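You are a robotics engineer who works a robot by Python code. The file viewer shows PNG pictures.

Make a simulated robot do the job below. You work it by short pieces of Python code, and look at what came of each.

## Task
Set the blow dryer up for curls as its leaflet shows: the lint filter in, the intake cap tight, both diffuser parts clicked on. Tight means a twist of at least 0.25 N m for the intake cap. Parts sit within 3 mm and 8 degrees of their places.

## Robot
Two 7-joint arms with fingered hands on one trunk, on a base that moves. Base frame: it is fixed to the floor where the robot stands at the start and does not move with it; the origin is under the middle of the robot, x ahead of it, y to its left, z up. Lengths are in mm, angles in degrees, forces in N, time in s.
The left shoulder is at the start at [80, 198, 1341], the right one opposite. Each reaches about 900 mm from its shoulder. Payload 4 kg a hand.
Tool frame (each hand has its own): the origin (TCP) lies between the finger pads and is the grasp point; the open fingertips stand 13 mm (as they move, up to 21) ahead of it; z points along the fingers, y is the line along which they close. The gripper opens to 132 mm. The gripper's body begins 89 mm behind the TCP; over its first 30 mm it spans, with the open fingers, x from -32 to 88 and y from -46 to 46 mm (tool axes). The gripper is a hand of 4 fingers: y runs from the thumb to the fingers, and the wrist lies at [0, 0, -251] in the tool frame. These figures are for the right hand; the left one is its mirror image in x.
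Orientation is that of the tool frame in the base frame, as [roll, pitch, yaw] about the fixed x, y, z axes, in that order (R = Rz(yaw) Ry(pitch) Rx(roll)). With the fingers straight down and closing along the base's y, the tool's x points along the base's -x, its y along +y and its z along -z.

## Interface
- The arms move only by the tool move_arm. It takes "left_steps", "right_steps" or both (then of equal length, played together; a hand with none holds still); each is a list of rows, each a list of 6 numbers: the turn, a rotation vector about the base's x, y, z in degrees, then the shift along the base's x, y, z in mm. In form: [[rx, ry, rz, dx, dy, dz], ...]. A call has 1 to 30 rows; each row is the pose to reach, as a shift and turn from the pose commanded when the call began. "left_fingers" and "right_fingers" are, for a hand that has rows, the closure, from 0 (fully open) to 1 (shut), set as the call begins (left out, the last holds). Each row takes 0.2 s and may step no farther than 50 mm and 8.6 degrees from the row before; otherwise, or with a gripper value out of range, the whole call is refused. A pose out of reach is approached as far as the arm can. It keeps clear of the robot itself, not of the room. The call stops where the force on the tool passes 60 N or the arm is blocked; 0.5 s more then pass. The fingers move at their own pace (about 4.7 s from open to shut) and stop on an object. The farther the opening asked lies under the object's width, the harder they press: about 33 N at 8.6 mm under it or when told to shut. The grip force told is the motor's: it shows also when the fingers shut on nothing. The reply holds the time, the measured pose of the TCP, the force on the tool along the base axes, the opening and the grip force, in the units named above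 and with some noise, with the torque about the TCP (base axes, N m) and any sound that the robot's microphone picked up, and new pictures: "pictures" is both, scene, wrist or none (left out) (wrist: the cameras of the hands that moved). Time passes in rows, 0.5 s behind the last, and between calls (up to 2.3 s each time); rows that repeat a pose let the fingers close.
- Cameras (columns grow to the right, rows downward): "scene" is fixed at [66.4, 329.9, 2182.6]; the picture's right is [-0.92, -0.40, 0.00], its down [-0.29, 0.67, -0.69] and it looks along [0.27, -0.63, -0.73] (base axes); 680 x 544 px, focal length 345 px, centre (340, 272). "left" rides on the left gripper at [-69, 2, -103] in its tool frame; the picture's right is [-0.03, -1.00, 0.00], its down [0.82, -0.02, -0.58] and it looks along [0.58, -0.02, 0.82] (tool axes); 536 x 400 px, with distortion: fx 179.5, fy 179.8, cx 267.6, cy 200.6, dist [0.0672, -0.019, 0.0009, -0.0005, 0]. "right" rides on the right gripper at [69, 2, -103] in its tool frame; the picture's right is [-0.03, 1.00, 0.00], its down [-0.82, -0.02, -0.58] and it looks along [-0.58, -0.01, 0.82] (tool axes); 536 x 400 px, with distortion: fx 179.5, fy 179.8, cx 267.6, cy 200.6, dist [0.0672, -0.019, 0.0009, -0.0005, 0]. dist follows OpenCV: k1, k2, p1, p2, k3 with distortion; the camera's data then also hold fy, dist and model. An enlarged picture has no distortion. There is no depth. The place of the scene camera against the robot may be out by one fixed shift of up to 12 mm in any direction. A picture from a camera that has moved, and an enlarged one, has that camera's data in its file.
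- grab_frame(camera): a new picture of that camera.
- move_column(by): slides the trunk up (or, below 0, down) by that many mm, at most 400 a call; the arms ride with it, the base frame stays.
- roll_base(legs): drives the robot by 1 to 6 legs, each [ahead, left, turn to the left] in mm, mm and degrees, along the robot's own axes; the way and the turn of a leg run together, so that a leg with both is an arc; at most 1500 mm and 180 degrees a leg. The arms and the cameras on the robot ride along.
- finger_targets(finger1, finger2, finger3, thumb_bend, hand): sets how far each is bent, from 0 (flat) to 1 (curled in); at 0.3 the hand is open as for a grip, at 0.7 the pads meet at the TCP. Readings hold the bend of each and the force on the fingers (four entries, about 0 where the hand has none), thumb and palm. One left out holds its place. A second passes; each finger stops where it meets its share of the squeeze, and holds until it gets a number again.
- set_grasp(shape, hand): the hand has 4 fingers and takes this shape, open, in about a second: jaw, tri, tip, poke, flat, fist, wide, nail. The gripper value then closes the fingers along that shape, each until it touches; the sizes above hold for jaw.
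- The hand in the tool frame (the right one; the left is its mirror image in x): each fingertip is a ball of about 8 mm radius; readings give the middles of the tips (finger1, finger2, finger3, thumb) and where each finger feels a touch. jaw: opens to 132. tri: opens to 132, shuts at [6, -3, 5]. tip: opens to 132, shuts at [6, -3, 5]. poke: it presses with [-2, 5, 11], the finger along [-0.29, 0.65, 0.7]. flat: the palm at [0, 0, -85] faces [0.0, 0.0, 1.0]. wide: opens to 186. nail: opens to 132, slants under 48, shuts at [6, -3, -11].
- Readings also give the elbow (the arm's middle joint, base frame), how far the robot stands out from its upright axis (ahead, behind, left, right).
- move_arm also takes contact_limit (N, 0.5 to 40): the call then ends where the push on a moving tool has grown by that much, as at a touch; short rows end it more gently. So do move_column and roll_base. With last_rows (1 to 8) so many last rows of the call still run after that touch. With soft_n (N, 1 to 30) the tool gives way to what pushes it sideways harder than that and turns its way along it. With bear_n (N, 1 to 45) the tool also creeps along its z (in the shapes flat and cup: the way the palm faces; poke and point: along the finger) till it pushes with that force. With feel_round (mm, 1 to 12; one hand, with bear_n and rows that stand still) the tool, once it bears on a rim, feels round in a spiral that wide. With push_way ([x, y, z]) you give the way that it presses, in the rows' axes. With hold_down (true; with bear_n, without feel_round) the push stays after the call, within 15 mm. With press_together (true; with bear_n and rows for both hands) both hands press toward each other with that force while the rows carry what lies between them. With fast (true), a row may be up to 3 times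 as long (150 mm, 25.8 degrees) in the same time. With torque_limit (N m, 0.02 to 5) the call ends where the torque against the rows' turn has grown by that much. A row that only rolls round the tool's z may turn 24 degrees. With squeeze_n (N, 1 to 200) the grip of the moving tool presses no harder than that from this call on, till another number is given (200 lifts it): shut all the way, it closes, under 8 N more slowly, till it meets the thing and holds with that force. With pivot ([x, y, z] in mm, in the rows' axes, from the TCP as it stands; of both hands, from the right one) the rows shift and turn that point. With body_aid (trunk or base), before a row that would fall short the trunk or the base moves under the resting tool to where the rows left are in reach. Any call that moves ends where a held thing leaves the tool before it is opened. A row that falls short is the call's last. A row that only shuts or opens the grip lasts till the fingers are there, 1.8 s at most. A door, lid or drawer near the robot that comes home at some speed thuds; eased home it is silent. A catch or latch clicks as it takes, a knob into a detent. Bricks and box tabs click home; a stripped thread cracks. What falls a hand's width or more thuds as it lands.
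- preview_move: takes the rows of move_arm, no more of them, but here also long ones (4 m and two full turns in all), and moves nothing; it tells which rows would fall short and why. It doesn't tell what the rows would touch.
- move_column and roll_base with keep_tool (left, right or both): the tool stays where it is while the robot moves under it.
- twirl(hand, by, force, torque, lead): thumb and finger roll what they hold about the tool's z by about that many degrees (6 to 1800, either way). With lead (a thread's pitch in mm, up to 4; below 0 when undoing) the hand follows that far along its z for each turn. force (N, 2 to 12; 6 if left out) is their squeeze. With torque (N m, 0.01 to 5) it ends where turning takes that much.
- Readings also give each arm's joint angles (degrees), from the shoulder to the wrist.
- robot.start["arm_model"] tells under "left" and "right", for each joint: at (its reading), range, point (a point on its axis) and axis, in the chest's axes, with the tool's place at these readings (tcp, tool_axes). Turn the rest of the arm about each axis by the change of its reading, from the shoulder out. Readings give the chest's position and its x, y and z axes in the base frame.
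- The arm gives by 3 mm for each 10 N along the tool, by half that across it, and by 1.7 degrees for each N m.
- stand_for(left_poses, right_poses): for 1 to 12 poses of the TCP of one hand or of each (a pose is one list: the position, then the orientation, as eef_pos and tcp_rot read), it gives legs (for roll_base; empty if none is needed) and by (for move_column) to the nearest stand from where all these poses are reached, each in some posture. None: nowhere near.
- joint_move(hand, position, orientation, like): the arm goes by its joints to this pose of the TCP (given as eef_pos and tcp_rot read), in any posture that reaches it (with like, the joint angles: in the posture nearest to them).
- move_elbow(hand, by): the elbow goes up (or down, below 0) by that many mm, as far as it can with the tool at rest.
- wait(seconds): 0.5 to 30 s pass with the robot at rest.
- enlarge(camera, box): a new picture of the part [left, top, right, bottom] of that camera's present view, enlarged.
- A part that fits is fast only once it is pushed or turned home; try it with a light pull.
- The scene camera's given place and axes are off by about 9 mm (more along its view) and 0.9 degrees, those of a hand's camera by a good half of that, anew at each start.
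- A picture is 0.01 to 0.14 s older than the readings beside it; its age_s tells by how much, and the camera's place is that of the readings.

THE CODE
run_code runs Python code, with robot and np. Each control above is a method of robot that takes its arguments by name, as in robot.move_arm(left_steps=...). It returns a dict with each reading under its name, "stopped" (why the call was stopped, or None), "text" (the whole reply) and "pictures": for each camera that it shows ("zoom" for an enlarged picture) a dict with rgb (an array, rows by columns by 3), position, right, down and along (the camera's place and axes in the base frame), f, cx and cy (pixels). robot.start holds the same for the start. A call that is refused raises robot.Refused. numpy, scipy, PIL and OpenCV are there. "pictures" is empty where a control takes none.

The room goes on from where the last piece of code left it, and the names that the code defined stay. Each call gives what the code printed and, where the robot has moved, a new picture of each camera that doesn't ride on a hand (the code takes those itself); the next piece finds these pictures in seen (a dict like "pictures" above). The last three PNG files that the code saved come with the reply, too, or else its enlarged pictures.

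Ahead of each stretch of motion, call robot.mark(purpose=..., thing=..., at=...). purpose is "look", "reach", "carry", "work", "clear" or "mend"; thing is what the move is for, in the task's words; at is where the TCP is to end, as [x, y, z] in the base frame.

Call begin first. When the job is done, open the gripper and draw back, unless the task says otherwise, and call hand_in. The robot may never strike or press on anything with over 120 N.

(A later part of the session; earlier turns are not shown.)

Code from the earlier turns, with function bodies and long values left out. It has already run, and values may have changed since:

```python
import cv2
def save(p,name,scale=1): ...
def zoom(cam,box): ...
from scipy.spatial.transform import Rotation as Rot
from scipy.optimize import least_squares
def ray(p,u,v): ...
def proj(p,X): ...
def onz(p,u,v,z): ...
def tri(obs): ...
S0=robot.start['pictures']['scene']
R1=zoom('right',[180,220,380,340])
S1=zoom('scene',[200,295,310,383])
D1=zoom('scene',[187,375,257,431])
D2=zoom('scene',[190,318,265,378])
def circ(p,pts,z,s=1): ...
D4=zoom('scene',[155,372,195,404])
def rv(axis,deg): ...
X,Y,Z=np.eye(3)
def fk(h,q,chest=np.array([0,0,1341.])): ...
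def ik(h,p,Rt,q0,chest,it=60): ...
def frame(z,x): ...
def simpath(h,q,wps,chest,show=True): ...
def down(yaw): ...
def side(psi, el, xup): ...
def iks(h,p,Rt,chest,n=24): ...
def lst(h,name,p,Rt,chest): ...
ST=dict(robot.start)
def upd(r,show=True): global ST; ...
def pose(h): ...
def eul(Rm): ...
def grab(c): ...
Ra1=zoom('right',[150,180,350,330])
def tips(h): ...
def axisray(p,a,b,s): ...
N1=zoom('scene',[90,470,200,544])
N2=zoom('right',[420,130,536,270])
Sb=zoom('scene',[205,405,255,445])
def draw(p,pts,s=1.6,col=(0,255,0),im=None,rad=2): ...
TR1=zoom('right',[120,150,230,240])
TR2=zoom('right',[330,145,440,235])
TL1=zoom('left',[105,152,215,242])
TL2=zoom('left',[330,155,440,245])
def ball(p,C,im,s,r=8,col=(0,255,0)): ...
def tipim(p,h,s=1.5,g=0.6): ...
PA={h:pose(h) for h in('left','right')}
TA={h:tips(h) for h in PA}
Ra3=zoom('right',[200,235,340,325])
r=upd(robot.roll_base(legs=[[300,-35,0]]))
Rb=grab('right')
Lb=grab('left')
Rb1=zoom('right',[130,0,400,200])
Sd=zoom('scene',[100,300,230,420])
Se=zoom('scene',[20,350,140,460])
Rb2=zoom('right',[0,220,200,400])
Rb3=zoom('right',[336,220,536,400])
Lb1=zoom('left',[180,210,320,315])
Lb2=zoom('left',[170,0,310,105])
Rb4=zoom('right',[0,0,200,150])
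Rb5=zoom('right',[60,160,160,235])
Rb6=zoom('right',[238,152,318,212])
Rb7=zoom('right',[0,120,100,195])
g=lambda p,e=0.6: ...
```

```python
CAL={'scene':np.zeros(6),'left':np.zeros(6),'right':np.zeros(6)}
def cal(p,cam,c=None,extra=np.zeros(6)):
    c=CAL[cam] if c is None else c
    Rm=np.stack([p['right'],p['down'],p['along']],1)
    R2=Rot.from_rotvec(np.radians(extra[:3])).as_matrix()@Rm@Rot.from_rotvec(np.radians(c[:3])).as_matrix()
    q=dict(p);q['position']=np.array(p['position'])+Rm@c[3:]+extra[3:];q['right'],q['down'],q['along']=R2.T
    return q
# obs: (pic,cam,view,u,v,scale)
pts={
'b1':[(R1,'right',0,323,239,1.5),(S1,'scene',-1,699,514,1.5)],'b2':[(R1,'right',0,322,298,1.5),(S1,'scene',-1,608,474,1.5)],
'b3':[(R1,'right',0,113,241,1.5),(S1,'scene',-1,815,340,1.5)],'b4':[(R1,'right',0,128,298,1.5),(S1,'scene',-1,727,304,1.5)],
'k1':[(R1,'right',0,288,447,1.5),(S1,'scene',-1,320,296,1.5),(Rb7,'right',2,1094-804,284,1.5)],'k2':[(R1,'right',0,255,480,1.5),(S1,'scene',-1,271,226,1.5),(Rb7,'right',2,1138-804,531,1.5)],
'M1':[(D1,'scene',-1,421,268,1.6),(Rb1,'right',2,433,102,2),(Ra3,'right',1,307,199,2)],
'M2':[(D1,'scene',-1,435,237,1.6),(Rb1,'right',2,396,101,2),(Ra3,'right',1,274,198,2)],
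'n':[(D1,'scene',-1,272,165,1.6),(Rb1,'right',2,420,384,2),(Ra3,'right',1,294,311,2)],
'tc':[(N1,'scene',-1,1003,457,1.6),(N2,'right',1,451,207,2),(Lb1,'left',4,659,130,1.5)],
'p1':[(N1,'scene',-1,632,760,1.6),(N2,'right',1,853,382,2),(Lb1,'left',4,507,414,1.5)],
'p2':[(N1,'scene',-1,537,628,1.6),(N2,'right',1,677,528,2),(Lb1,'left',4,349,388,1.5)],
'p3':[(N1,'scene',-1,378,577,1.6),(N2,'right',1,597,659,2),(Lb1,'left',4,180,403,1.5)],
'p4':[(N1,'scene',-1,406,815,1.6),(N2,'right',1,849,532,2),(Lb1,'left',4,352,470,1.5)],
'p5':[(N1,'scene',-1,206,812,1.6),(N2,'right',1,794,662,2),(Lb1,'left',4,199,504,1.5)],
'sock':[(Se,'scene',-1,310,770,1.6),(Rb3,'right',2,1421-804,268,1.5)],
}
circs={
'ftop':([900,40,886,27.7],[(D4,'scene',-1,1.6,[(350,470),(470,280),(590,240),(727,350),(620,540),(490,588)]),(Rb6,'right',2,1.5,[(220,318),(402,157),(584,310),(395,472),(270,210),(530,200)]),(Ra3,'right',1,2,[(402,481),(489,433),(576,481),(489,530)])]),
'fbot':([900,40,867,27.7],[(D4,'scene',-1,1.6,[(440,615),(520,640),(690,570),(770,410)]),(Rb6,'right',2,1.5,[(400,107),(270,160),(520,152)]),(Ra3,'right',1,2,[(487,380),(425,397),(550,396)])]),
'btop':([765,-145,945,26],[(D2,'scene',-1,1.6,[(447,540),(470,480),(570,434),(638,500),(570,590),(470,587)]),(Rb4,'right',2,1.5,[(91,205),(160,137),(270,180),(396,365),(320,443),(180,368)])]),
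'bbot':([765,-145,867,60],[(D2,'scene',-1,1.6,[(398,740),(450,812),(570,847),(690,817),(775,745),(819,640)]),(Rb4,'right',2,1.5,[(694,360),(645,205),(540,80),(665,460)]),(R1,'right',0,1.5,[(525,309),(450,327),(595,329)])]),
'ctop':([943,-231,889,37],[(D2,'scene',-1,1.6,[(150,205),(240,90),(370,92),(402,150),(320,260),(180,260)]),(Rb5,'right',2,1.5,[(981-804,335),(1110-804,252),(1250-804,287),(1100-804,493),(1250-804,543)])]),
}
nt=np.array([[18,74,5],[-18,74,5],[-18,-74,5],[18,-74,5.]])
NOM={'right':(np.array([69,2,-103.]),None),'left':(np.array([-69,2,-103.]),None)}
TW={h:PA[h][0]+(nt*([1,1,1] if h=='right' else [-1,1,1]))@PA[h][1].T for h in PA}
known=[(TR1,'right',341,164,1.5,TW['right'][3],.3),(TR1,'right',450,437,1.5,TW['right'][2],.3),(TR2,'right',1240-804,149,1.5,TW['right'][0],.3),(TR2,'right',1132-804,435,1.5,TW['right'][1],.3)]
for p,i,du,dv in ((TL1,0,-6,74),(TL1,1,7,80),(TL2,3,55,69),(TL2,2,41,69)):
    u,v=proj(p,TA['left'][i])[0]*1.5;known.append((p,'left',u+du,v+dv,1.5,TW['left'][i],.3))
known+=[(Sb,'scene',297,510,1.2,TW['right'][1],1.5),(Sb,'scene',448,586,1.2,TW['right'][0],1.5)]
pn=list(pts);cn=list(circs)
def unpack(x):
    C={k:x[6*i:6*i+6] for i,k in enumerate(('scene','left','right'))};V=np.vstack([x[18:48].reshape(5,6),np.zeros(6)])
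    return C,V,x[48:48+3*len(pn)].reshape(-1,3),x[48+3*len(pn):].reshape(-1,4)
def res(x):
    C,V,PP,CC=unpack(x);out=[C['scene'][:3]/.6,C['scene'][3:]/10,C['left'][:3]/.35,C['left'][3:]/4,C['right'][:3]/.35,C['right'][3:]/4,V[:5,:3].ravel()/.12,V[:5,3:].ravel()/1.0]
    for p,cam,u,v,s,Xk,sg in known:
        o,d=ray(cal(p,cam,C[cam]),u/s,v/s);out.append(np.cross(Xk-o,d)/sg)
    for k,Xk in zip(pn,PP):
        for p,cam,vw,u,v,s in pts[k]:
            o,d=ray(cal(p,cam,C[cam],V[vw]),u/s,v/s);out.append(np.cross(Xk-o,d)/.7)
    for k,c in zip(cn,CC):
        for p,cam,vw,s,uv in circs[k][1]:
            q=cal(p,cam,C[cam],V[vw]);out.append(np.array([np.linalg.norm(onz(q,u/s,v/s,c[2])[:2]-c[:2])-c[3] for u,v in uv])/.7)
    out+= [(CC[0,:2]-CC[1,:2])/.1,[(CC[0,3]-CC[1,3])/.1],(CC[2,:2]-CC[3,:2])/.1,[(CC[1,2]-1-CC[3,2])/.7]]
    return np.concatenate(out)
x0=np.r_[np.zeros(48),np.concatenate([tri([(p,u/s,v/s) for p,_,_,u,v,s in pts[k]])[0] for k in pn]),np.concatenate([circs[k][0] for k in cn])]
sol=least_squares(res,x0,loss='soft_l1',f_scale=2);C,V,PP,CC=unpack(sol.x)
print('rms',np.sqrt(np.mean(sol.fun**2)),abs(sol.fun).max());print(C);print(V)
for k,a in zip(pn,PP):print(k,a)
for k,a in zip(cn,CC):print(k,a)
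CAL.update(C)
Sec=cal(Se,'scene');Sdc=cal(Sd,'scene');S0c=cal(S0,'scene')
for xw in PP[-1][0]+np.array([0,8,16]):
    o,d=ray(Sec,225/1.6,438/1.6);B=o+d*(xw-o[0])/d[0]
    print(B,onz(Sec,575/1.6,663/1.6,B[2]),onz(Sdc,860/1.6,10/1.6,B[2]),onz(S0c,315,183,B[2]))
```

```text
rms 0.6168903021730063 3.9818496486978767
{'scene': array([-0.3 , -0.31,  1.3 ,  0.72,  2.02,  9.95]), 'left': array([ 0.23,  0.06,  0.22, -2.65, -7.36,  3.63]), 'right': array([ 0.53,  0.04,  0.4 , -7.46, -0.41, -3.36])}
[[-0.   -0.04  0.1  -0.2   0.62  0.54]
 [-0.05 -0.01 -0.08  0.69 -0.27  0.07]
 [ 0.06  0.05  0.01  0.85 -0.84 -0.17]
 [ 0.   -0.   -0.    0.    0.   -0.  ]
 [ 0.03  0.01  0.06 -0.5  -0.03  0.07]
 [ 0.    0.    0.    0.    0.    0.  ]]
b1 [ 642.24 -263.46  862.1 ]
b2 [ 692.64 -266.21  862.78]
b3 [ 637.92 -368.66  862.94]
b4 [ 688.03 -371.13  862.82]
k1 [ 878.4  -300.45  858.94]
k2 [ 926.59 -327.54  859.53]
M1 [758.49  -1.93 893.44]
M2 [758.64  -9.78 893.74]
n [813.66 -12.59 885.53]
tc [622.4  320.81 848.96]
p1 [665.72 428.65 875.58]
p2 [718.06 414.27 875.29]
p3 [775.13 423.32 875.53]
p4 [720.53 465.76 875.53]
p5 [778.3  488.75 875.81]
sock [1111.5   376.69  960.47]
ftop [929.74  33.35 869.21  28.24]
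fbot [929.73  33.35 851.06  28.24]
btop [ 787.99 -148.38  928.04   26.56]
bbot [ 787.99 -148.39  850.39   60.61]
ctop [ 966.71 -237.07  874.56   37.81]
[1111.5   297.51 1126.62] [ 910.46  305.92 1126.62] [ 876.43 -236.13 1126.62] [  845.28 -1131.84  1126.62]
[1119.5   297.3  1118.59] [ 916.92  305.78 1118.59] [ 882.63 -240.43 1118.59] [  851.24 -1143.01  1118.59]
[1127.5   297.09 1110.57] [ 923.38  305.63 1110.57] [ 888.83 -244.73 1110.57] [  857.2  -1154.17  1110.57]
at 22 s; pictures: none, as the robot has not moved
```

```python
from scipy.interpolate import PchipInterpolator, CubicSpline
from scipy.spatial.transform import RotationSpline, Slerp
ZT=850
def camR(p): return np.stack([p['right'],p['down'],p['along']],1)
MOUNT={}
for h,p in (('right',TR1),('left',TL1)):
    MOUNT[h]=(PA[h][1].T@(np.array(p['position'])-PA[h][0]),PA[h][1].T@camR(p))
def toolof(p,h):
    p=p.get('raw',p);Rt=Rot.from_matrix(camR(p)@MOUNT[h][1].T).as_matrix();return np.array(p['position'])-Rt@MOUNT[h][0],Rt
def zc_(cam,box):
    p=zoom(cam,[int(b) for b in box]);q=cal(p,cam);q['raw']=p;return q
def gc_(cam):
    p=grab(cam);q=cal(p,cam);q['raw']=p;return q
CMD={h:toolof(grab(h),h) for h in('left','right')}
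print(MOUNT['right'][0],MOUNT['left'][0],CMD['right'][0],CMD['left'][0])
def mkpath(h,wps):
    P=[CMD[h][0]]+[np.array(w[0],float) for w in wps];Rs=[CMD[h][1]]
    for w in wps: Rs.append(Rs[-1] if w[1] is None else w[1])
    d=[max(np.linalg.norm(P[i+1]-P[i])/40,np.degrees(Rot.from_matrix(Rs[i+1]@Rs[i].T).magnitude())/7,1e-3)*(wps[i][2] if len(wps[i])>2 else 1) for i in range(len(wps))]
    t=np.r_[0,np.cumsum(d)];t/=t[-1]
    fp=PchipInterpolator(t,np.array(P));Q=Rot.from_matrix(np.array(Rs)).as_quat()
    for i in range(1,len(Q)):
        if Q[i]@Q[i-1]<0:Q[i]*=-1
    fq=PchipInterpolator(t,Q)
    return lambda s:(fp(s),Rot.from_quat(fq(s)).as_matrix())
def ease(n):
    v=np.ones(n);k=min(3,n//3)
    for i in range(k): v[i]=v[n-1-i]=(i+1)/(k+1)
    return np.minimum(np.cumsum(v)/v.sum(),1)
def plan(left=None,right=None,v=32,w=7.5,n=None):
    W={h:mkpath(h,a) for h,a in(('left',left),('right',right)) if a}
    for N in ([n] if n else range(1,120)):
        out={h:[CMD[h]]+[f(s) for s in ease(N)] for h,f in W.items()}
        if all(np.linalg.norm(b[0]-a[0])<=v and np.degrees(Rot.from_matrix(b[1]@a[1].T).magnitude())<=w for o in out.values() for a,b in zip(o,o[1:])): break
    return {h:o[1:] for h,o in out.items()}
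def rows(h,ps): return [[float(a) for a in np.r_[Rot.from_matrix(Rm@CMD[h][1].T).as_rotvec(degrees=True),p-CMD[h][0]]] for p,Rm in ps]
def brief(r,hs):
    for h in hs:
        print(h,'pos',r[h+'_eef_pos'],'rot',r[h+'_tcp_rot'],'F',r[h+'_ft_force'],'T',r[h+'_torque'],'w',r[h+'_gripper_width'],'g',r[h+'_grasp_force'],'\n   ff',r[h+'_finger forces'],'bend',r[h+'_bend'],'tips',np.array(r[h+'_fingertips']).tolist(),'\n   q',r[h+'_joint angles'],'cmd',CMD[h][0])
    skip=('left_','right_','trunk','robot x','stands','chest axes')
    print(' | '.join(l for l in r['text'].split('\n') if not l.startswith(skip) or (l.split(':')[0] not in robot.start)))
def run(pl,hold=0,show=True,**kw):
    N=len(next(iter(pl.values())))
    pl={h:list(o)+[o[-1]]*hold for h,o in pl.items()};N+=hold
    for i in range(0,N,30):
        r=robot.move_arm(**{h+'_steps':rows(h,o[i:i+30]) for h,o in pl.items()},**kw);upd(r,False)
        for h,o in pl.items(): CMD[h]=o[i:i+30][-1]
        if r['stopped'] or 'bear_n' in kw or 'soft_n' in kw or 'commanded pose is now' in r['text']:
            for h in pl: CMD[h]=toolof(grab(h),h)
            if r['stopped']: break
    if show: brief(r,list(pl))
    return r
def prev(pl):
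    N=len(next(iter(pl.values())));idx=np.unique(np.linspace(0,N-1,min(N,30)).round().astype(int))
    print(robot.preview_move(**{h+'_steps':rows(h,[o[i] for i in idx]) for h,o in pl.items()})['text'])
def shelfx(y): return np.interp(y,[-1143,-240,306],[851,883,917])
def clear(h,ps):
    sx=1 if h=='right' else -1
    S=[((0,0,-251),62),((0,0,-205),52),((0,0,-165),42),((-48*sx,0,-160),22),((0,20,-105),34),((0,-20,-105),34),((73*sx,2,-108),17)]+[((a,b,8),9) for a in(-18,18) for b in(-60,60)]
    m1=m2=1e9
    for p,Rm in ps:
        for c,r_ in S:
            x,y,z=p+Rm@np.array(c,float);dx=x-shelfx(y)
            seg=[((0,1097),(250,1097)),((0,1097),(0,1120)),((0,1120),(150,1420))]
            d=min(np.linalg.norm(np.array([dx,z])-(np.array(a)+np.clip((np.array([dx,z])-a)@(np.array(b)-a)/np.sum((np.array(b)-a)**2),0,1)*(np.array(b)-a))) for a,b in seg)
            m1=min(m1,d-r_);m2=min(m2,z-r_-ZT)
    return 'shelf %.0f table %.0f'%(m1,m2)
RF=side(5,-55,-1)
FIL=np.array([929.7,33.4,866.5])
tF=FIL-RF@[18,0,12.5]
pl=plan(right=[((848,26,968),side(2,-72,-1)),(tF+[-18,0,38],RF)],v=20,w=5)
print(len(pl['right']),[clear('right',[a]) for a in pl['right']]);prev(pl)
```

```text
[  69.3     1.88 -104.1 ] [ -68.94    1.16 -104.04] [ 861.9    26.32 1004.28] [672.02 169.92 977.85]
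14 ['shelf -8 table 135', 'shelf -2 table 132', 'shelf 6 table 127', 'shelf 15 table 120', 'shelf 23 table 112', 'shelf 29 table 104', 'shelf 35 table 97', 'shelf 39 table 89', 'shelf 39 table 80', 'shelf 35 table 72', 'shelf 27 table 63', 'shelf 20 table 56', 'shelf 15 table 51', 'shelf 13 table 49']
every row is in reach
right fingertips at the last pose, as now bent (base frame): [[902.0, 105.0, 912.0], [932.0, 108.0, 932.0], [945.0, -40.0, 932.0], [916.0, -42.0, 911.0]]
at 22 s; pictures: scene
```

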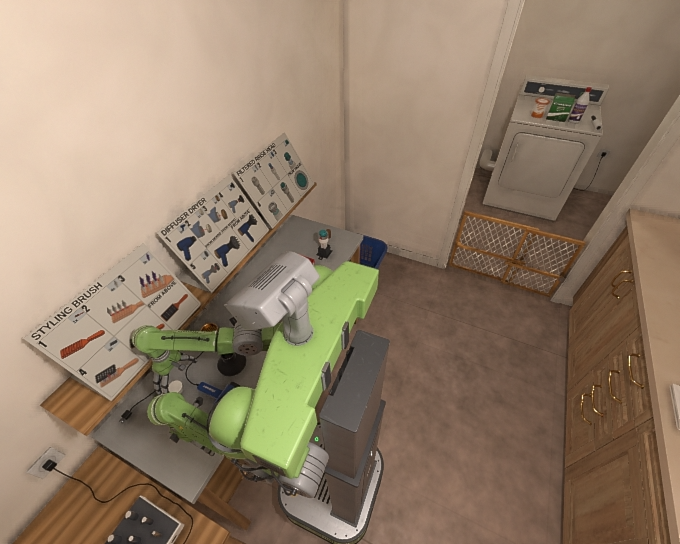

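```python
RF=side(0,-50,-1)
tF=FIL-RF@[18,0,12.5]
pl=plan(right=[((848,27,968),side(0,-71,-1)),(tF+[-22,0,30],RF)],v=20,w=5)
print([clear('right',[a]) for a in pl['right'][-4:]],clear('right',[(tF,RF)]))
robot.mark(purpose='reach',thing='lint filter',at=list(map(float,tF)))
r=run(pl,right_fingers=0.42,squeeze_n=14)
Rc=gc_('right');save(Rc,'a.png',2)
Rc1=zc_('right',[218,185,338,275]);save(Rc1,'b.png',2)
print(toolof(Rc1,'right'))
```

```text
['shelf 44 table 59', 'shelf 40 table 50', 'shelf 37 table 44', 'shelf 37 table 41'] shelf 42 table 11
right pos [915.3, 32.3, 919.4] rot [-180.0, 39.9, -179.7] F [-0.3, 0.0, -0.4] T [0.03, -0.02, -0.01] w 76.0 g 0.0 
   ff [0.1, 0.0, 0.1, 0.0, 0.1, 0.1] bend [0.47, 0.47, 0.47, 0.47] tips [[18.0, 45.2, 5.1], [-18.5, 45.7, 5.2], [-17.0, -46.1, 4.9], [17.6, -45.9, 5.3]] 
   q [-35.2, -1.5, 53.4, 48.1, -0.8, -79.5, -29.8] cmd [913.45  33.4  917.65]
t: 24.6 | right joints allow a turn about the tool's z of: [200.0, -140.0] | chest position: [301.6, -33.9, 1338.6] | stops so far: 1
(array([914.55,  32.7 , 918.82]), array([[-0.77, -0.  ,  0.64],
       [-0.  ,  1.  , -0.  ],
       [-0.64, -0.  , -0.77]]))
at 25 s; pictures: scene, a.png, b.png
```

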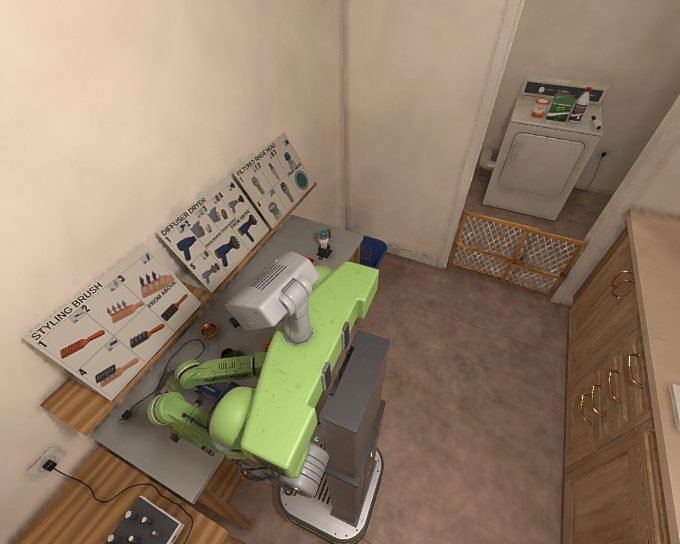

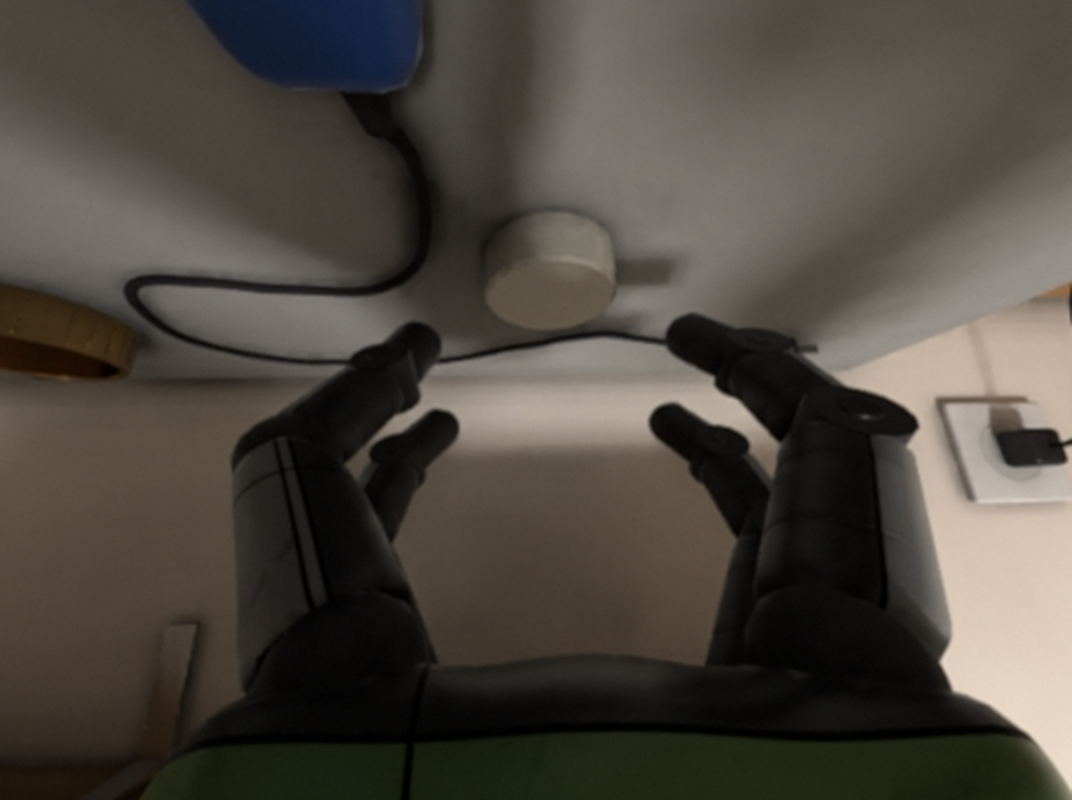

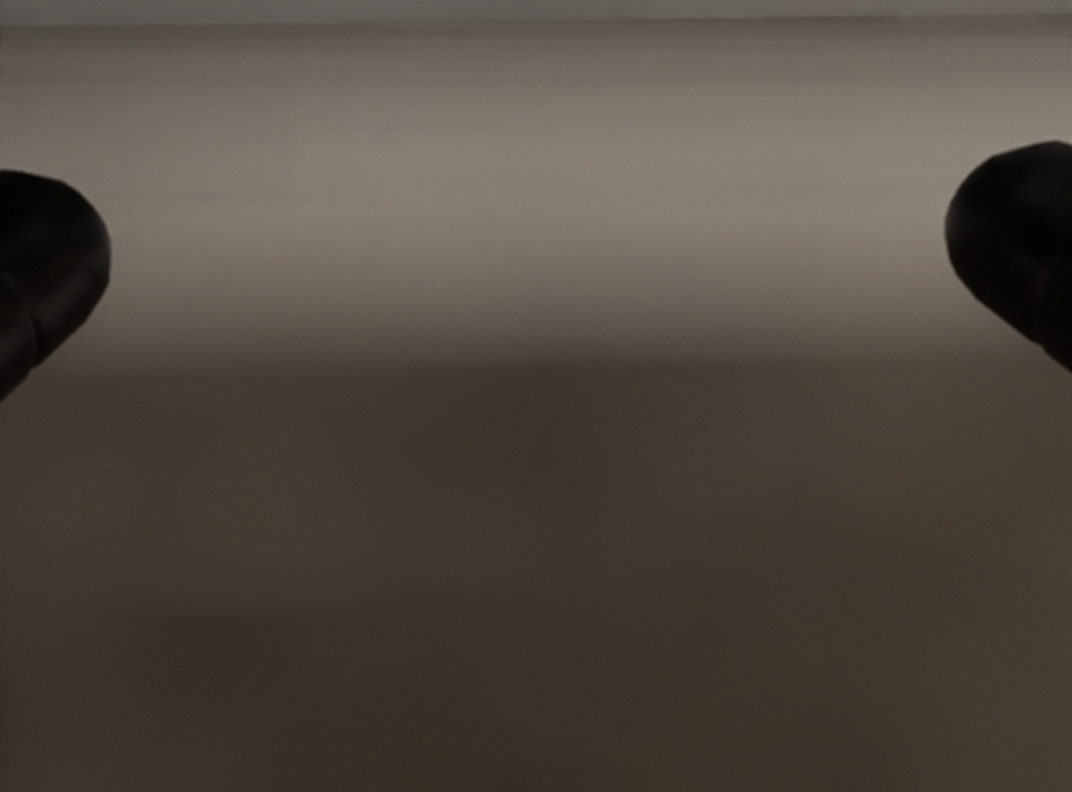

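```python
def circpts(C,r,ax=Z,n=60):
    F=frame(ax,[0.31,0.52,0.1]);t=np.linspace(0,2*np.pi,n,endpoint=False)
    return np.array(C,float)+r*(np.outer(np.cos(t),F[:,0])+np.outer(np.sin(t),F[:,1]))
def over(p,sets,s=2,gam=0.7,grid=False):
    im=cv2.resize(g(p,gam),None,fx=s,fy=s,interpolation=cv2.INTER_CUBIC)
    cols=[(0,255,0),(255,0,0),(0,255,255),(255,255,0),(255,0,255)]
    for i,P_ in enumerate(sets): draw(p,P_,s,cols[i%5],im,1)
    return im
def tipballs(p,h):
    t,Rm=toolof(p,h);return [circpts(C,8,C-p['position'],30) for C in t+np.array(ST[h+'_fingertips'])@Rm.T]
Rc1=zc_('right',[195,85,365,212])
save(over(Rc1,[circpts(CC[0,:3],CC[0,3]),circpts(CC[1,:3],CC[1,3]),np.vstack(tipballs(Rc1,'right'))],2.5),'a.png')
```

```text
at 25 s; pictures: a.png
```

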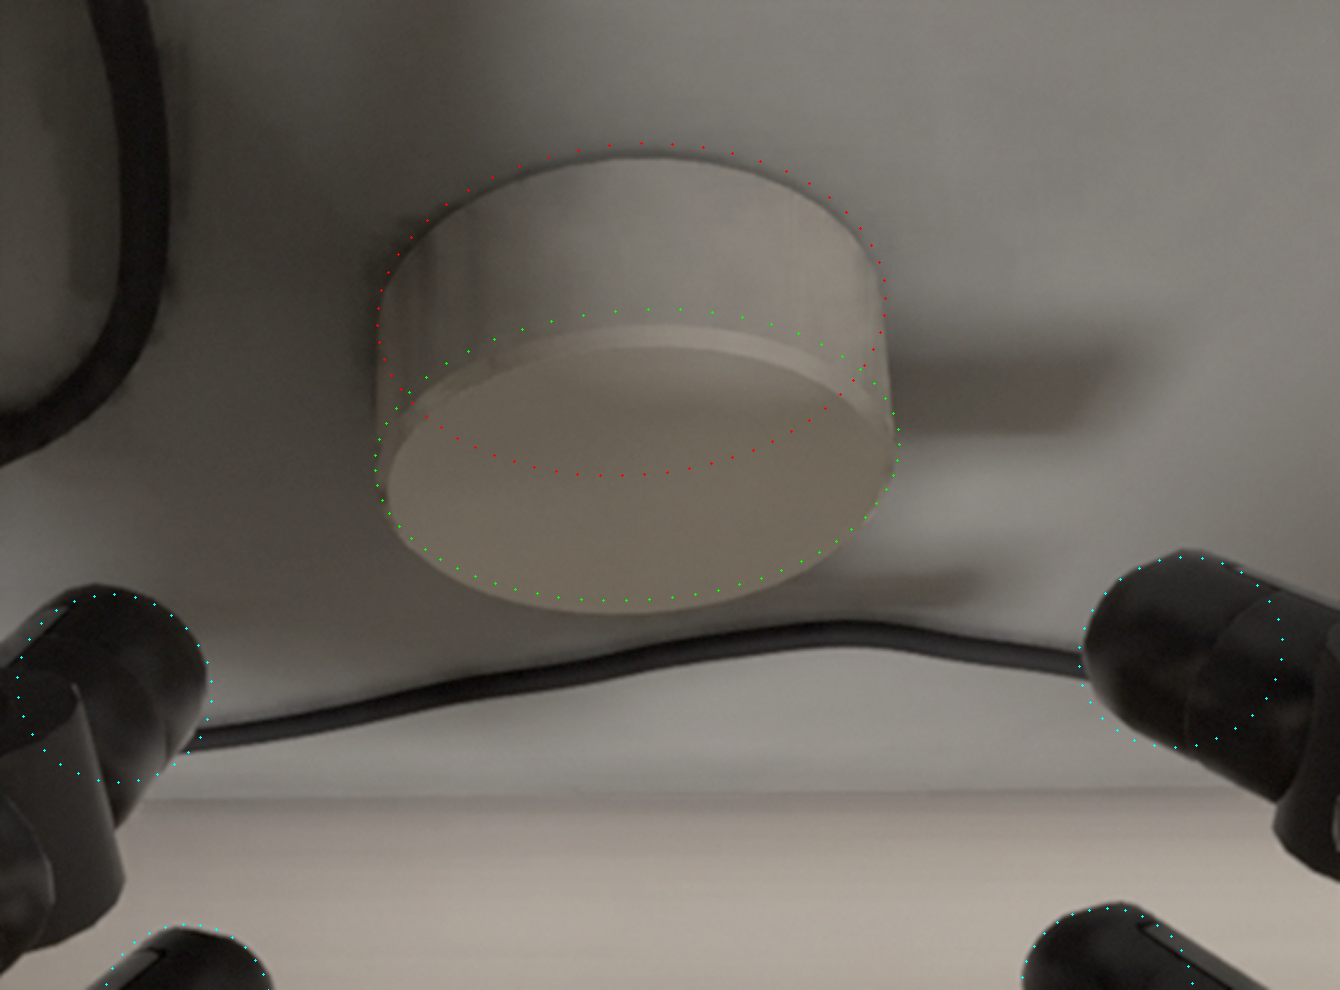

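```python
def onplane(p,u,v,C,n):
    o,d=ray(p,u,v);return o+d*((C-o)@n)/(d@n)
def fitc(obs,C0,r,ax=Z,freeax=False,freer=False,zsig=None):
    # obs: list of (pic,scale,pts[,offset along axis,radius])
    C0=np.array(C0,float);F=frame(ax,[0.31,0.52,0.1])
    def un(x):
        n=F[:,2]+(x[3]*F[:,0]+x[4]*F[:,1])/57.3;return x[:3],n/np.linalg.norm(n),x[5]
    def f(x):
        C,n,dr=un(x);o=[]
        for ob in obs:
            p,s,uv=ob[:3];off=ob[3] if len(ob)>3 else 0;rr=ob[4] if len(ob)>4 else r
            P2=proj(p,circpts(C+n*off,rr+dr,n,360));k=np.linalg.norm(C-p['position'])/p['f']
            for u,v in uv:
                a=np.array([u,v])/s;i=np.argmin(np.linalg.norm(P2-a,axis=1));t=P2[(i+1)%360]-P2[i-1];t/=np.linalg.norm(t);e=a-P2[i]
                o.append((t[0]*e[1]-t[1]*e[0])*k)
        return np.r_[o,x[3:5]*(0.02 if freeax else 100),x[5]*(0.05 if freer else 100),((C-C0)@F[:,2])*(0.2/zsig if zsig else 0)]
    s_=least_squares(f,np.r_[C0,0,0,0],diff_step=None);C,n,dr=un(s_.x)
    print('C',C,'axis',np.round(n,3).tolist(),'r %.2f rms %.2f'%(r+dr,np.sqrt(np.mean(s_.fun[:-4]**2))))
    return C,n
top=[(379,478),(650,324),(896,450),(620,612),(470,364),(820,360),(450,572),(790,575)];bot=[(645,157),(480,192),(800,195)]
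C1,_=fitc([(Rc1,2.5,top),(Rc1,2.5,bot,-18)],CC[0,:3],28.1)
C2,_=fitc([(Rc1,2.5,top),(Rc1,2.5,bot,-18),(cal(Rb6,'right'),1.5,circs['ftop'][1][1][4])],CC[0,:3],28.1,freer=True)
t,Rm=toolof(Rc1,'right')
FIL=(C1+C2)/2+[0,0,-3]
tF=CMD['right'][0]+FIL-(t+Rm@[18,0,5]);print(FIL,tF,clear('right',[(tF,RF)]),'camera',tF+RF@[88,0,-95])
```

```text
C [930.08  33.24 870.33] axis [0.0, -0.0, 1.0] r 28.10 rms 0.27
C [927.58  33.41 872.  ] axis [0.0, -0.0, 1.0] r 27.64 rms 0.31
[928.83  33.32 868.17] [938.33  34.1  882.38] shelf 45 table 6 camera [809.85  34.1  898.59]
at 25 s; pictures: none, as the robot has not moved
```

```python
tF=tF+[0,0,-0.7]
robot.mark(purpose='reach',thing='lint filter',at=list(map(float,tF)))
r=run(plan(right=[(tF,RF)],v=12),right_fingers=0.49)
Rd1=zc_('right',[190,100,360,227])
t,Rm=toolof(Rd1,'right');print(t+Rm@[18,0,5])
save(over(Rd1,[circpts((C1+C2)/2,27.9),circpts((C1+C2)/2-18*Z,27.9),np.vstack(tipballs(Rd1,'right'))],2.5),'a.png')
```

```text
right pos [941.1, 32.0, 882.3] rot [179.9, 40.0, -179.7] F [-0.4, 0.3, -0.4] T [0.02, 0.02, -0.02] w 66.3 g 0.0 
   ff [0.1, 0.0, 0.1, 0.1, 0.0, 0.0] bend [0.5, 0.5, 0.5, 0.5] tips [[18.1, 41.2, 5.0], [-18.2, 41.1, 6.0], [-18.2, -40.6, 5.3], [18.3, -41.4, 4.9]] 
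   q [-33.5, 5.8, 45.7, 42.0, -4.2, -71.1, -31.5] cmd [938.33  34.1  881.68]
t: 26.0 | right joints allow a turn about the tool's z of: [200.0, -140.0] | chest position: [301.8, -33.7, 1338.6] | stops so far: 1
[929.41  32.31 868.34]
at 26 s; pictures: scene, a.png
```

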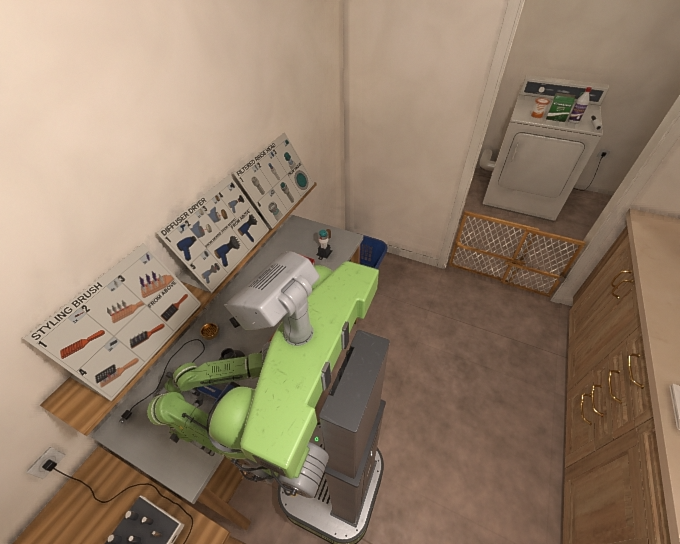

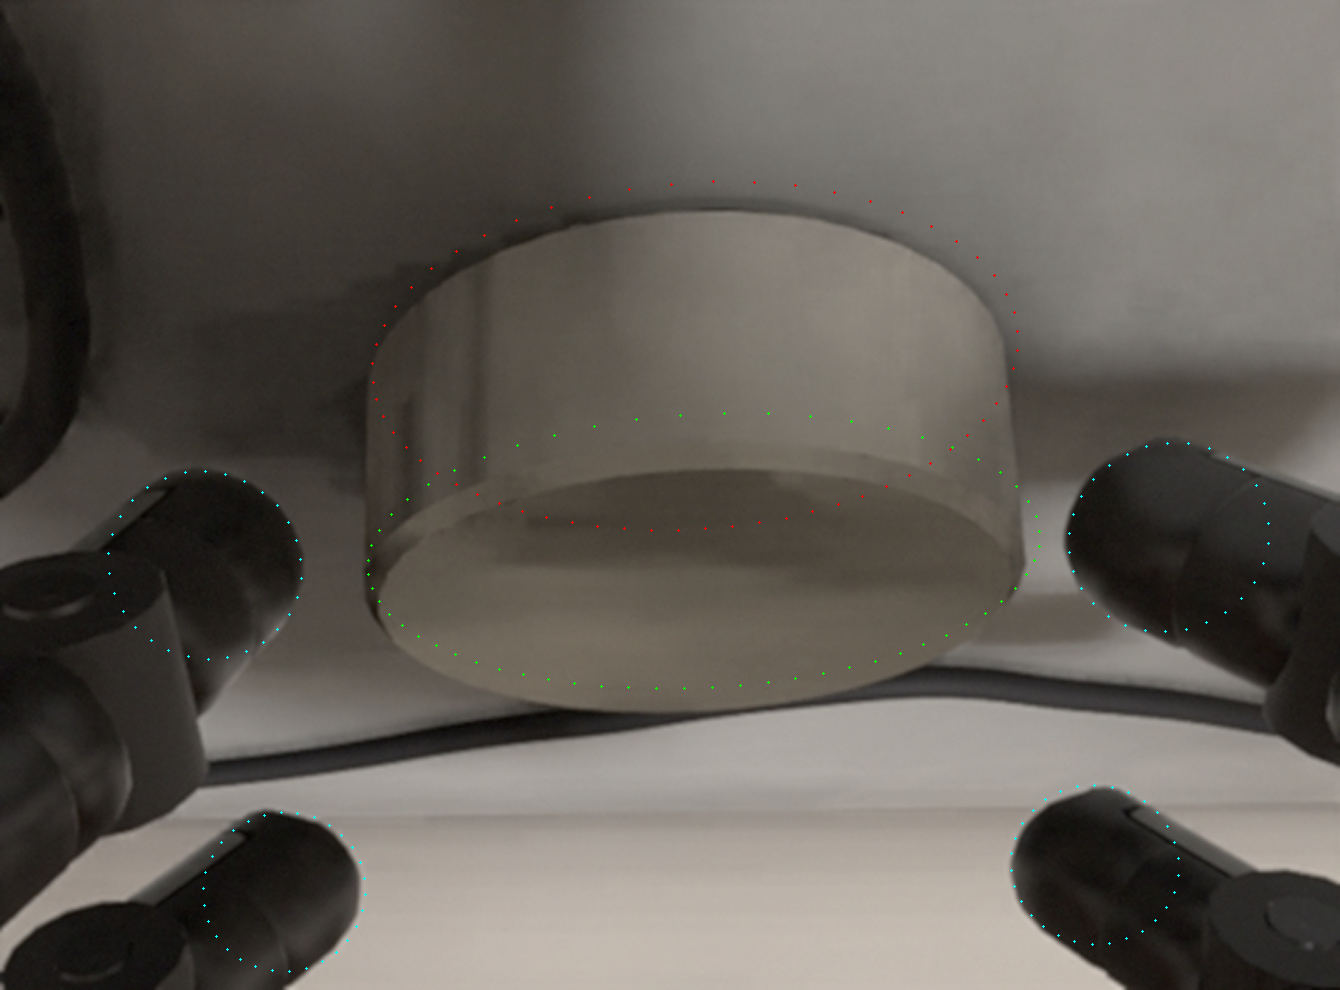

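```python
top=[(365,590),(1025,560),(720,441),(680,711),(480,488),(930,473),(470,680),(900,668)];bot=[(725,210),(500,248),(910,247)]
for r_ in (27.5,28):
    C3,_=fitc([(Rd1,2.5,top),(Rd1,2.5,bot,-18)],C1,r_);print(C3-(t+Rm@[18,0,5]))
e=C3-(t+Rm@[18,0,5])
if abs(e[0])<4:
    robot.mark(purpose='reach',thing='lint filter',at=list(map(float,tF)))
    r=upd(robot.finger_targets(hand='right',finger1=0.7,thumb_bend=0.7),False);brief(r,['right'])
    Rd2=zc_('right',[190,100,360,227]);save(over(Rd2,[np.vstack(tipballs(Rd2,'right'))],2.5),'a.png')
```

```text
C [928.78  32.58 873.23] axis [-0.0, 0.0, 1.0] r 27.50 rms 0.22
[-0.62  0.27  4.88]
C [930.36  32.66 872.54] axis [-0.0, 0.0, 1.0] r 28.00 rms 0.28
[0.96 0.35 4.2 ]
right pos [939.6, 32.6, 883.1] rot [179.8, 39.9, -179.8] F [0.0, -0.3, 2.3] T [0.08, -0.04, -0.03] w 52.2 g 7.9 
   ff [7.4, 0.0, 0.1, 0.1, 7.9, 0.1] bend [0.47, 0.5, 0.5, 0.64] tips [[17.3, 44.8, 9.2], [-18.2, 41.1, 6.0], [-18.2, -40.6, 5.3], [18.9, -21.6, 8.6]] 
   q [-33.4, 5.7, 45.8, 42.1, -4.0, -71.2, -31.5] cmd [938.33  34.1  881.68]
t: 27.2 | left_mean force: [0.03, -0.22, 0.01] | right_mean force: [-0.22, -0.53, 0.95] | right_touch: [[19.0, 40.5, 7.9], -, -, [17.6, -17.2, 8.1]] | chest position: [301.3, -34.0, 1338.7] | stops so far: 1
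at 27 s; pictures: scene, a.png
```

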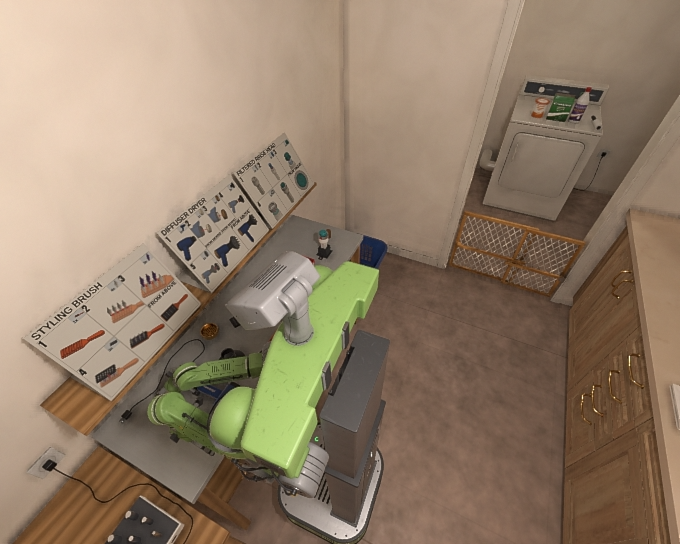

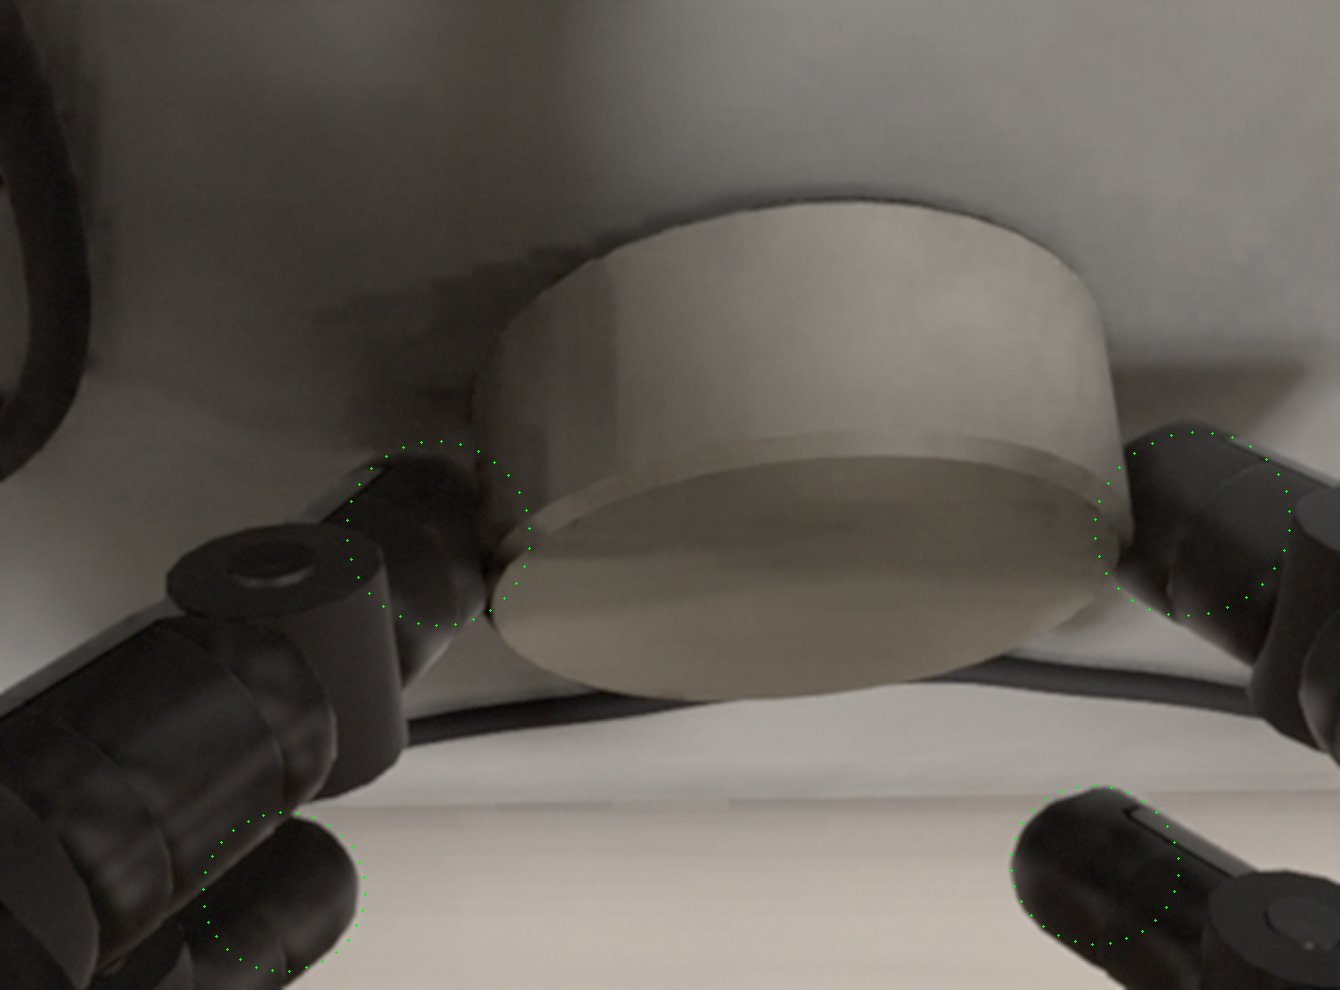

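```python
D1c=cal(D1,'scene');Ra1c=cal(Ra1,'right');Lb2c=cal(Lb2,'left')
OB={0:[(D1c,1.6,[(686,104),(790,143),(904,248),(860,195)]),(Ra1c,2,[(262,119),(252,338)])],
1:[(D1c,1.6,[(640,149),(770,200),(880,310),(700,160)]),(Ra1c,2,[(317,103),(278,240),(303,353)])],
2:[(D1c,1.6,[(428,430),(688,603),(580,495)]),(Ra1c,2,[(580,105),(580,355)])],
3:[(D1c,1.6,[(352,613),(450,655),(538,738)]),(Ra1c,2,[(714,143),(722,235),(715,318)]),(Lb2c,1.5,[(997-804,168),(1200-804,160),(1412-804,212)])],
4:[(D1c,1.6,[(295,735),(447,834),(370,765)]),(Ra1c,2,[(803,159),(817,232),(803,303)]),(Lb2c,1.5,[(1054-804,422),(1363-804,444)])]}
def f(x):
    a=np.array([np.sin(np.radians(x[2])),np.cos(np.radians(x[2])),0]);o=[]
    for k,obs in OB.items():
        C=np.array([x[0],0,x[1]])+a*x[3+k]
        for p,s,uv in obs:
            P2=proj(p,circpts(C,x[8+k],a,3000));kk=np.linalg.norm(C-p['position'])/p['f']
            o+=[np.linalg.norm(P2-np.array(w)/s,axis=1).min()*kk for w in uv]
    return np.array(o)
s_=least_squares(f,[690,888,2.5,-60,-45,35,76,103,33,37,37,26,21],diff_step=1e-5);DR=s_.x;print(DR,np.sqrt(np.mean(s_.fun**2)))
RW=side(35,-50,-1)
pl=plan(right=[(CMD['right'][0]+[-12,0,40],RF,1.5),((850,0,1000),side(15,-50,-1)),((805,-70,1085),RW)],v=30)
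print(len(pl['right']),clear('right',pl['right']));prev(pl)
robot.mark(purpose='carry',thing='lint filter',at=[805,-70,1085])
r=run(pl)
Re=zc_('right',[190,100,360,227]);save(over(Re,[np.vstack(tipballs(Re,'right'))],2.5),'a.png')
save(gc_('right'),'b.png',2)
```

```text
[689.58 887.95   3.5  -56.81 -42.22  36.41  76.37 102.99  33.78  37.23  38.58  27.82  23.92] 0.699985905129469
15 shelf 24 table 9
every row is in reach
right fingertips at the last pose, as now bent (base frame): [[774.0, -39.0, 1067.0], [797.0, -28.0, 1094.0], [844.0, -95.0, 1094.0], [812.0, -95.0, 1068.0]]
right pos [807.1, -71.7, 1086.8] rot [179.6, 39.8, -145.0] F [-0.2, 0.5, 0.2] T [0.03, 0.0, -0.01] w 52.0 g 8.3 
   ff [8.3, 0.1, 0.0, 0.0, 8.2, 0.0] bend [0.45, 0.5, 0.5, 0.64] tips [[17.7, 48.1, 9.6], [-18.2, 41.1, 6.0], [-18.2, -40.6, 5.3], [17.3, -19.2, 5.5]] 
   q [-12.6, -39.2, 86.3, 81.2, 50.2, -110.4, -71.7] cmd [ 805.  -70. 1085.]
t: 30.8 | right_touch: [[19.8, 42.6, 8.3], -, -, [18.1, -13.4, 6.9]] | right joints allow a turn about the tool's z of: [240.0, -120.0] | chest position: [300.6, -35.2, 1337.9] | stops so far: 1
at 31 s; pictures: scene, a.png, b.png
```

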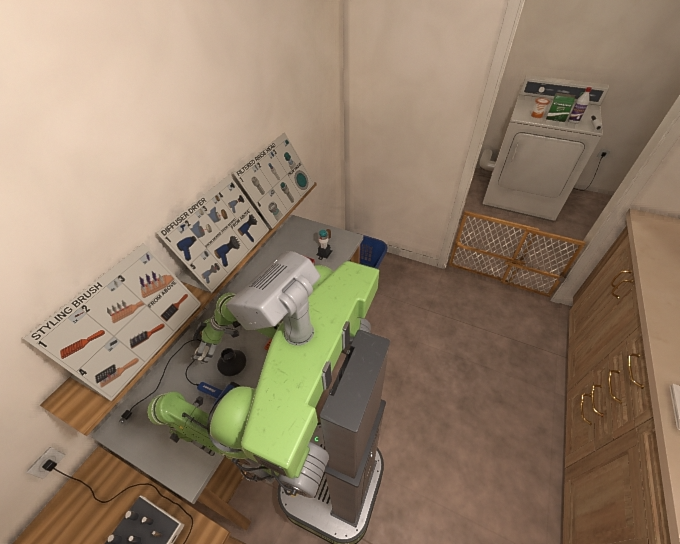

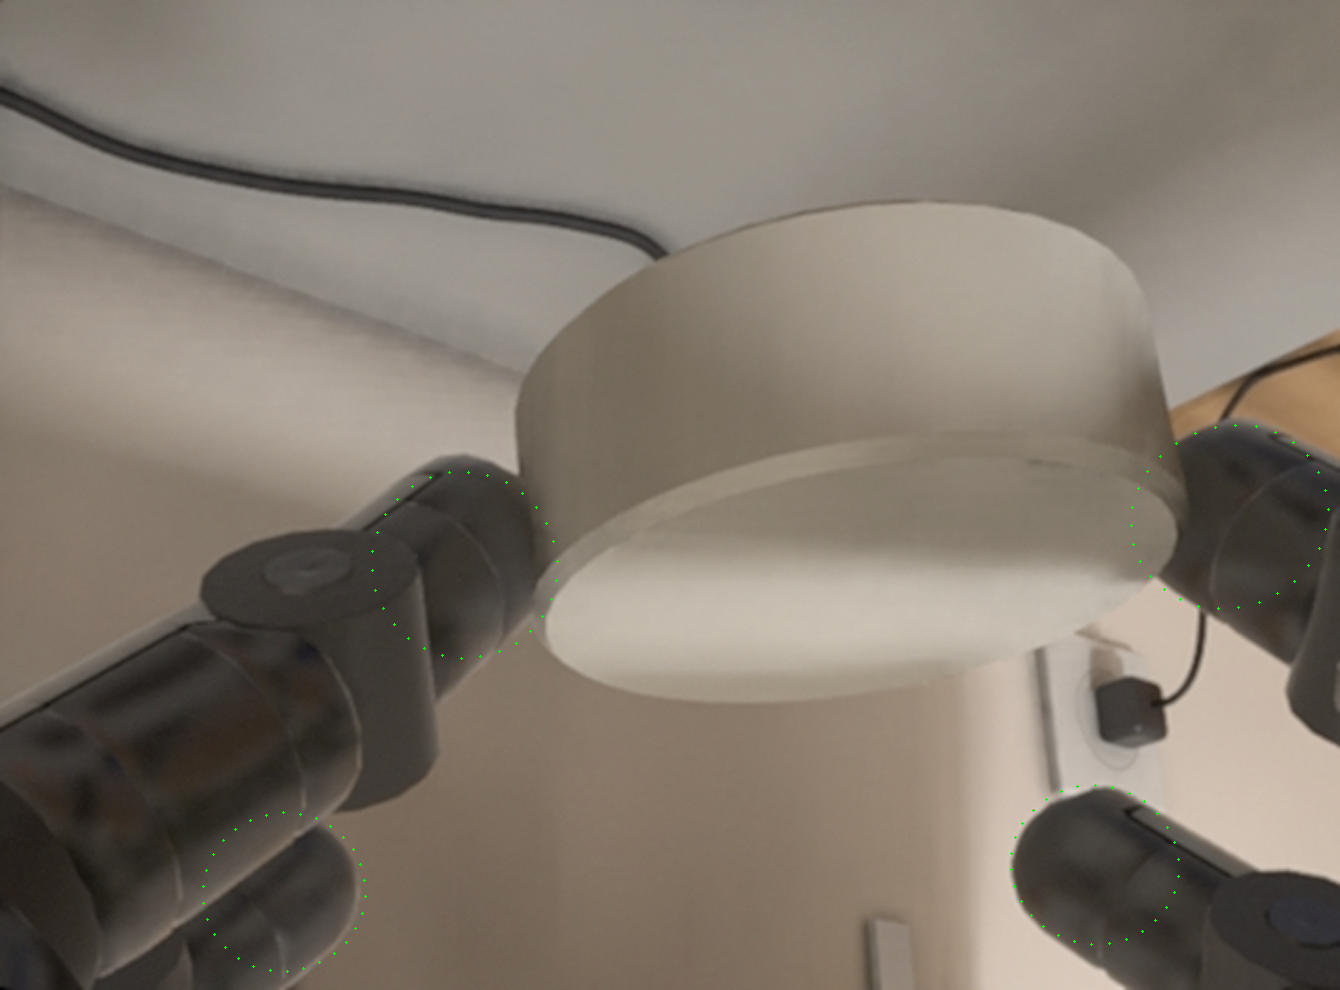

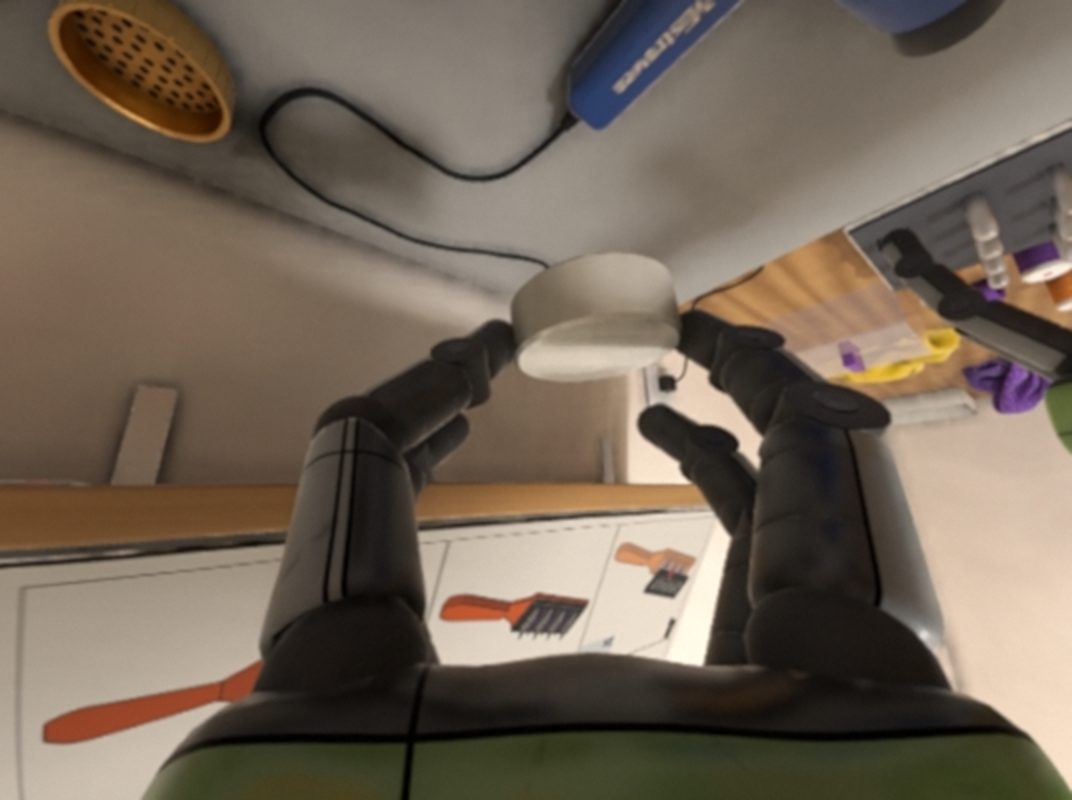

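```python
aD=np.array([np.sin(np.radians(3.3)),np.cos(np.radians(3.3)),0]);OD=np.array([689.6,0,888.5])
GL=frame(-Z,aD);tG=OD+49*aD-17*Z
robot.mark(purpose='reach',thing='blow dryer',at=list(map(float,tG)))
r=run(plan(left=[(tG+[-4,35,100],GL),(tG+[0,0,62],GL)],v=28),left_fingers=0.30)
Lc=gc_('left')
def dmodel(O,a): return [np.vstack([circpts(O+a*s,r_,a) for s,r_ in ((-57,33.5),(-42,37.3),(36.4,38),(76.4,27),(103,22))])]
Lc1=zc_('left',[130,0,430,225])
save(over(Lc1,dmodel(OD,aD)),'a.png');save(over(Lc,[np.vstack(tipballs(Lc,'left'))]),'b.png')
print(ST['right_fingertips'],ST['right_finger forces'],toolof(Lc1,'left')[0])
```

```text
left pos [691.0, 47.2, 934.5] rot [-180.0, 0.0, 86.9] F [-0.4, 0.2, 0.4] T [-0.01, 0.0, 0.02] w 91.6 g 0.1 
   ff [0.0, 0.0, 0.0, 0.0, 0.0, 0.1] bend [0.42, 0.42, 0.42, 0.43] tips [[-17.9, 55.7, 4.3], [18.5, 54.9, 4.3], [17.9, -54.1, 5.4], [-18.2, -53.6, 5.3]] 
   q [-20.3, -38.8, 81.3, 69.6, 59.0, -146.5, 76.2] cmd [692.42  48.92 933.5 ]
t: 32.9 | right_touch: [[18.7, 42.4, 8.2], -, -, [18.3, -12.6, 7.1]] | left joints allow a turn about the tool's z of: [260.0, -100.0] | chest position: [301.3, -34.8, 1333.8] | stops so far: 1
[[17.7, 48.1, 9.6], [-18.2, 41.1, 6.0], [-18.2, -40.6, 5.3], [17.3, -19.2, 5.5]] [8.1, 0.0, 0.1, 0.0, 8.1, 0.0] [691.18  46.8  934.95]
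at 33 s; pictures: scene, a.png, b.png
```

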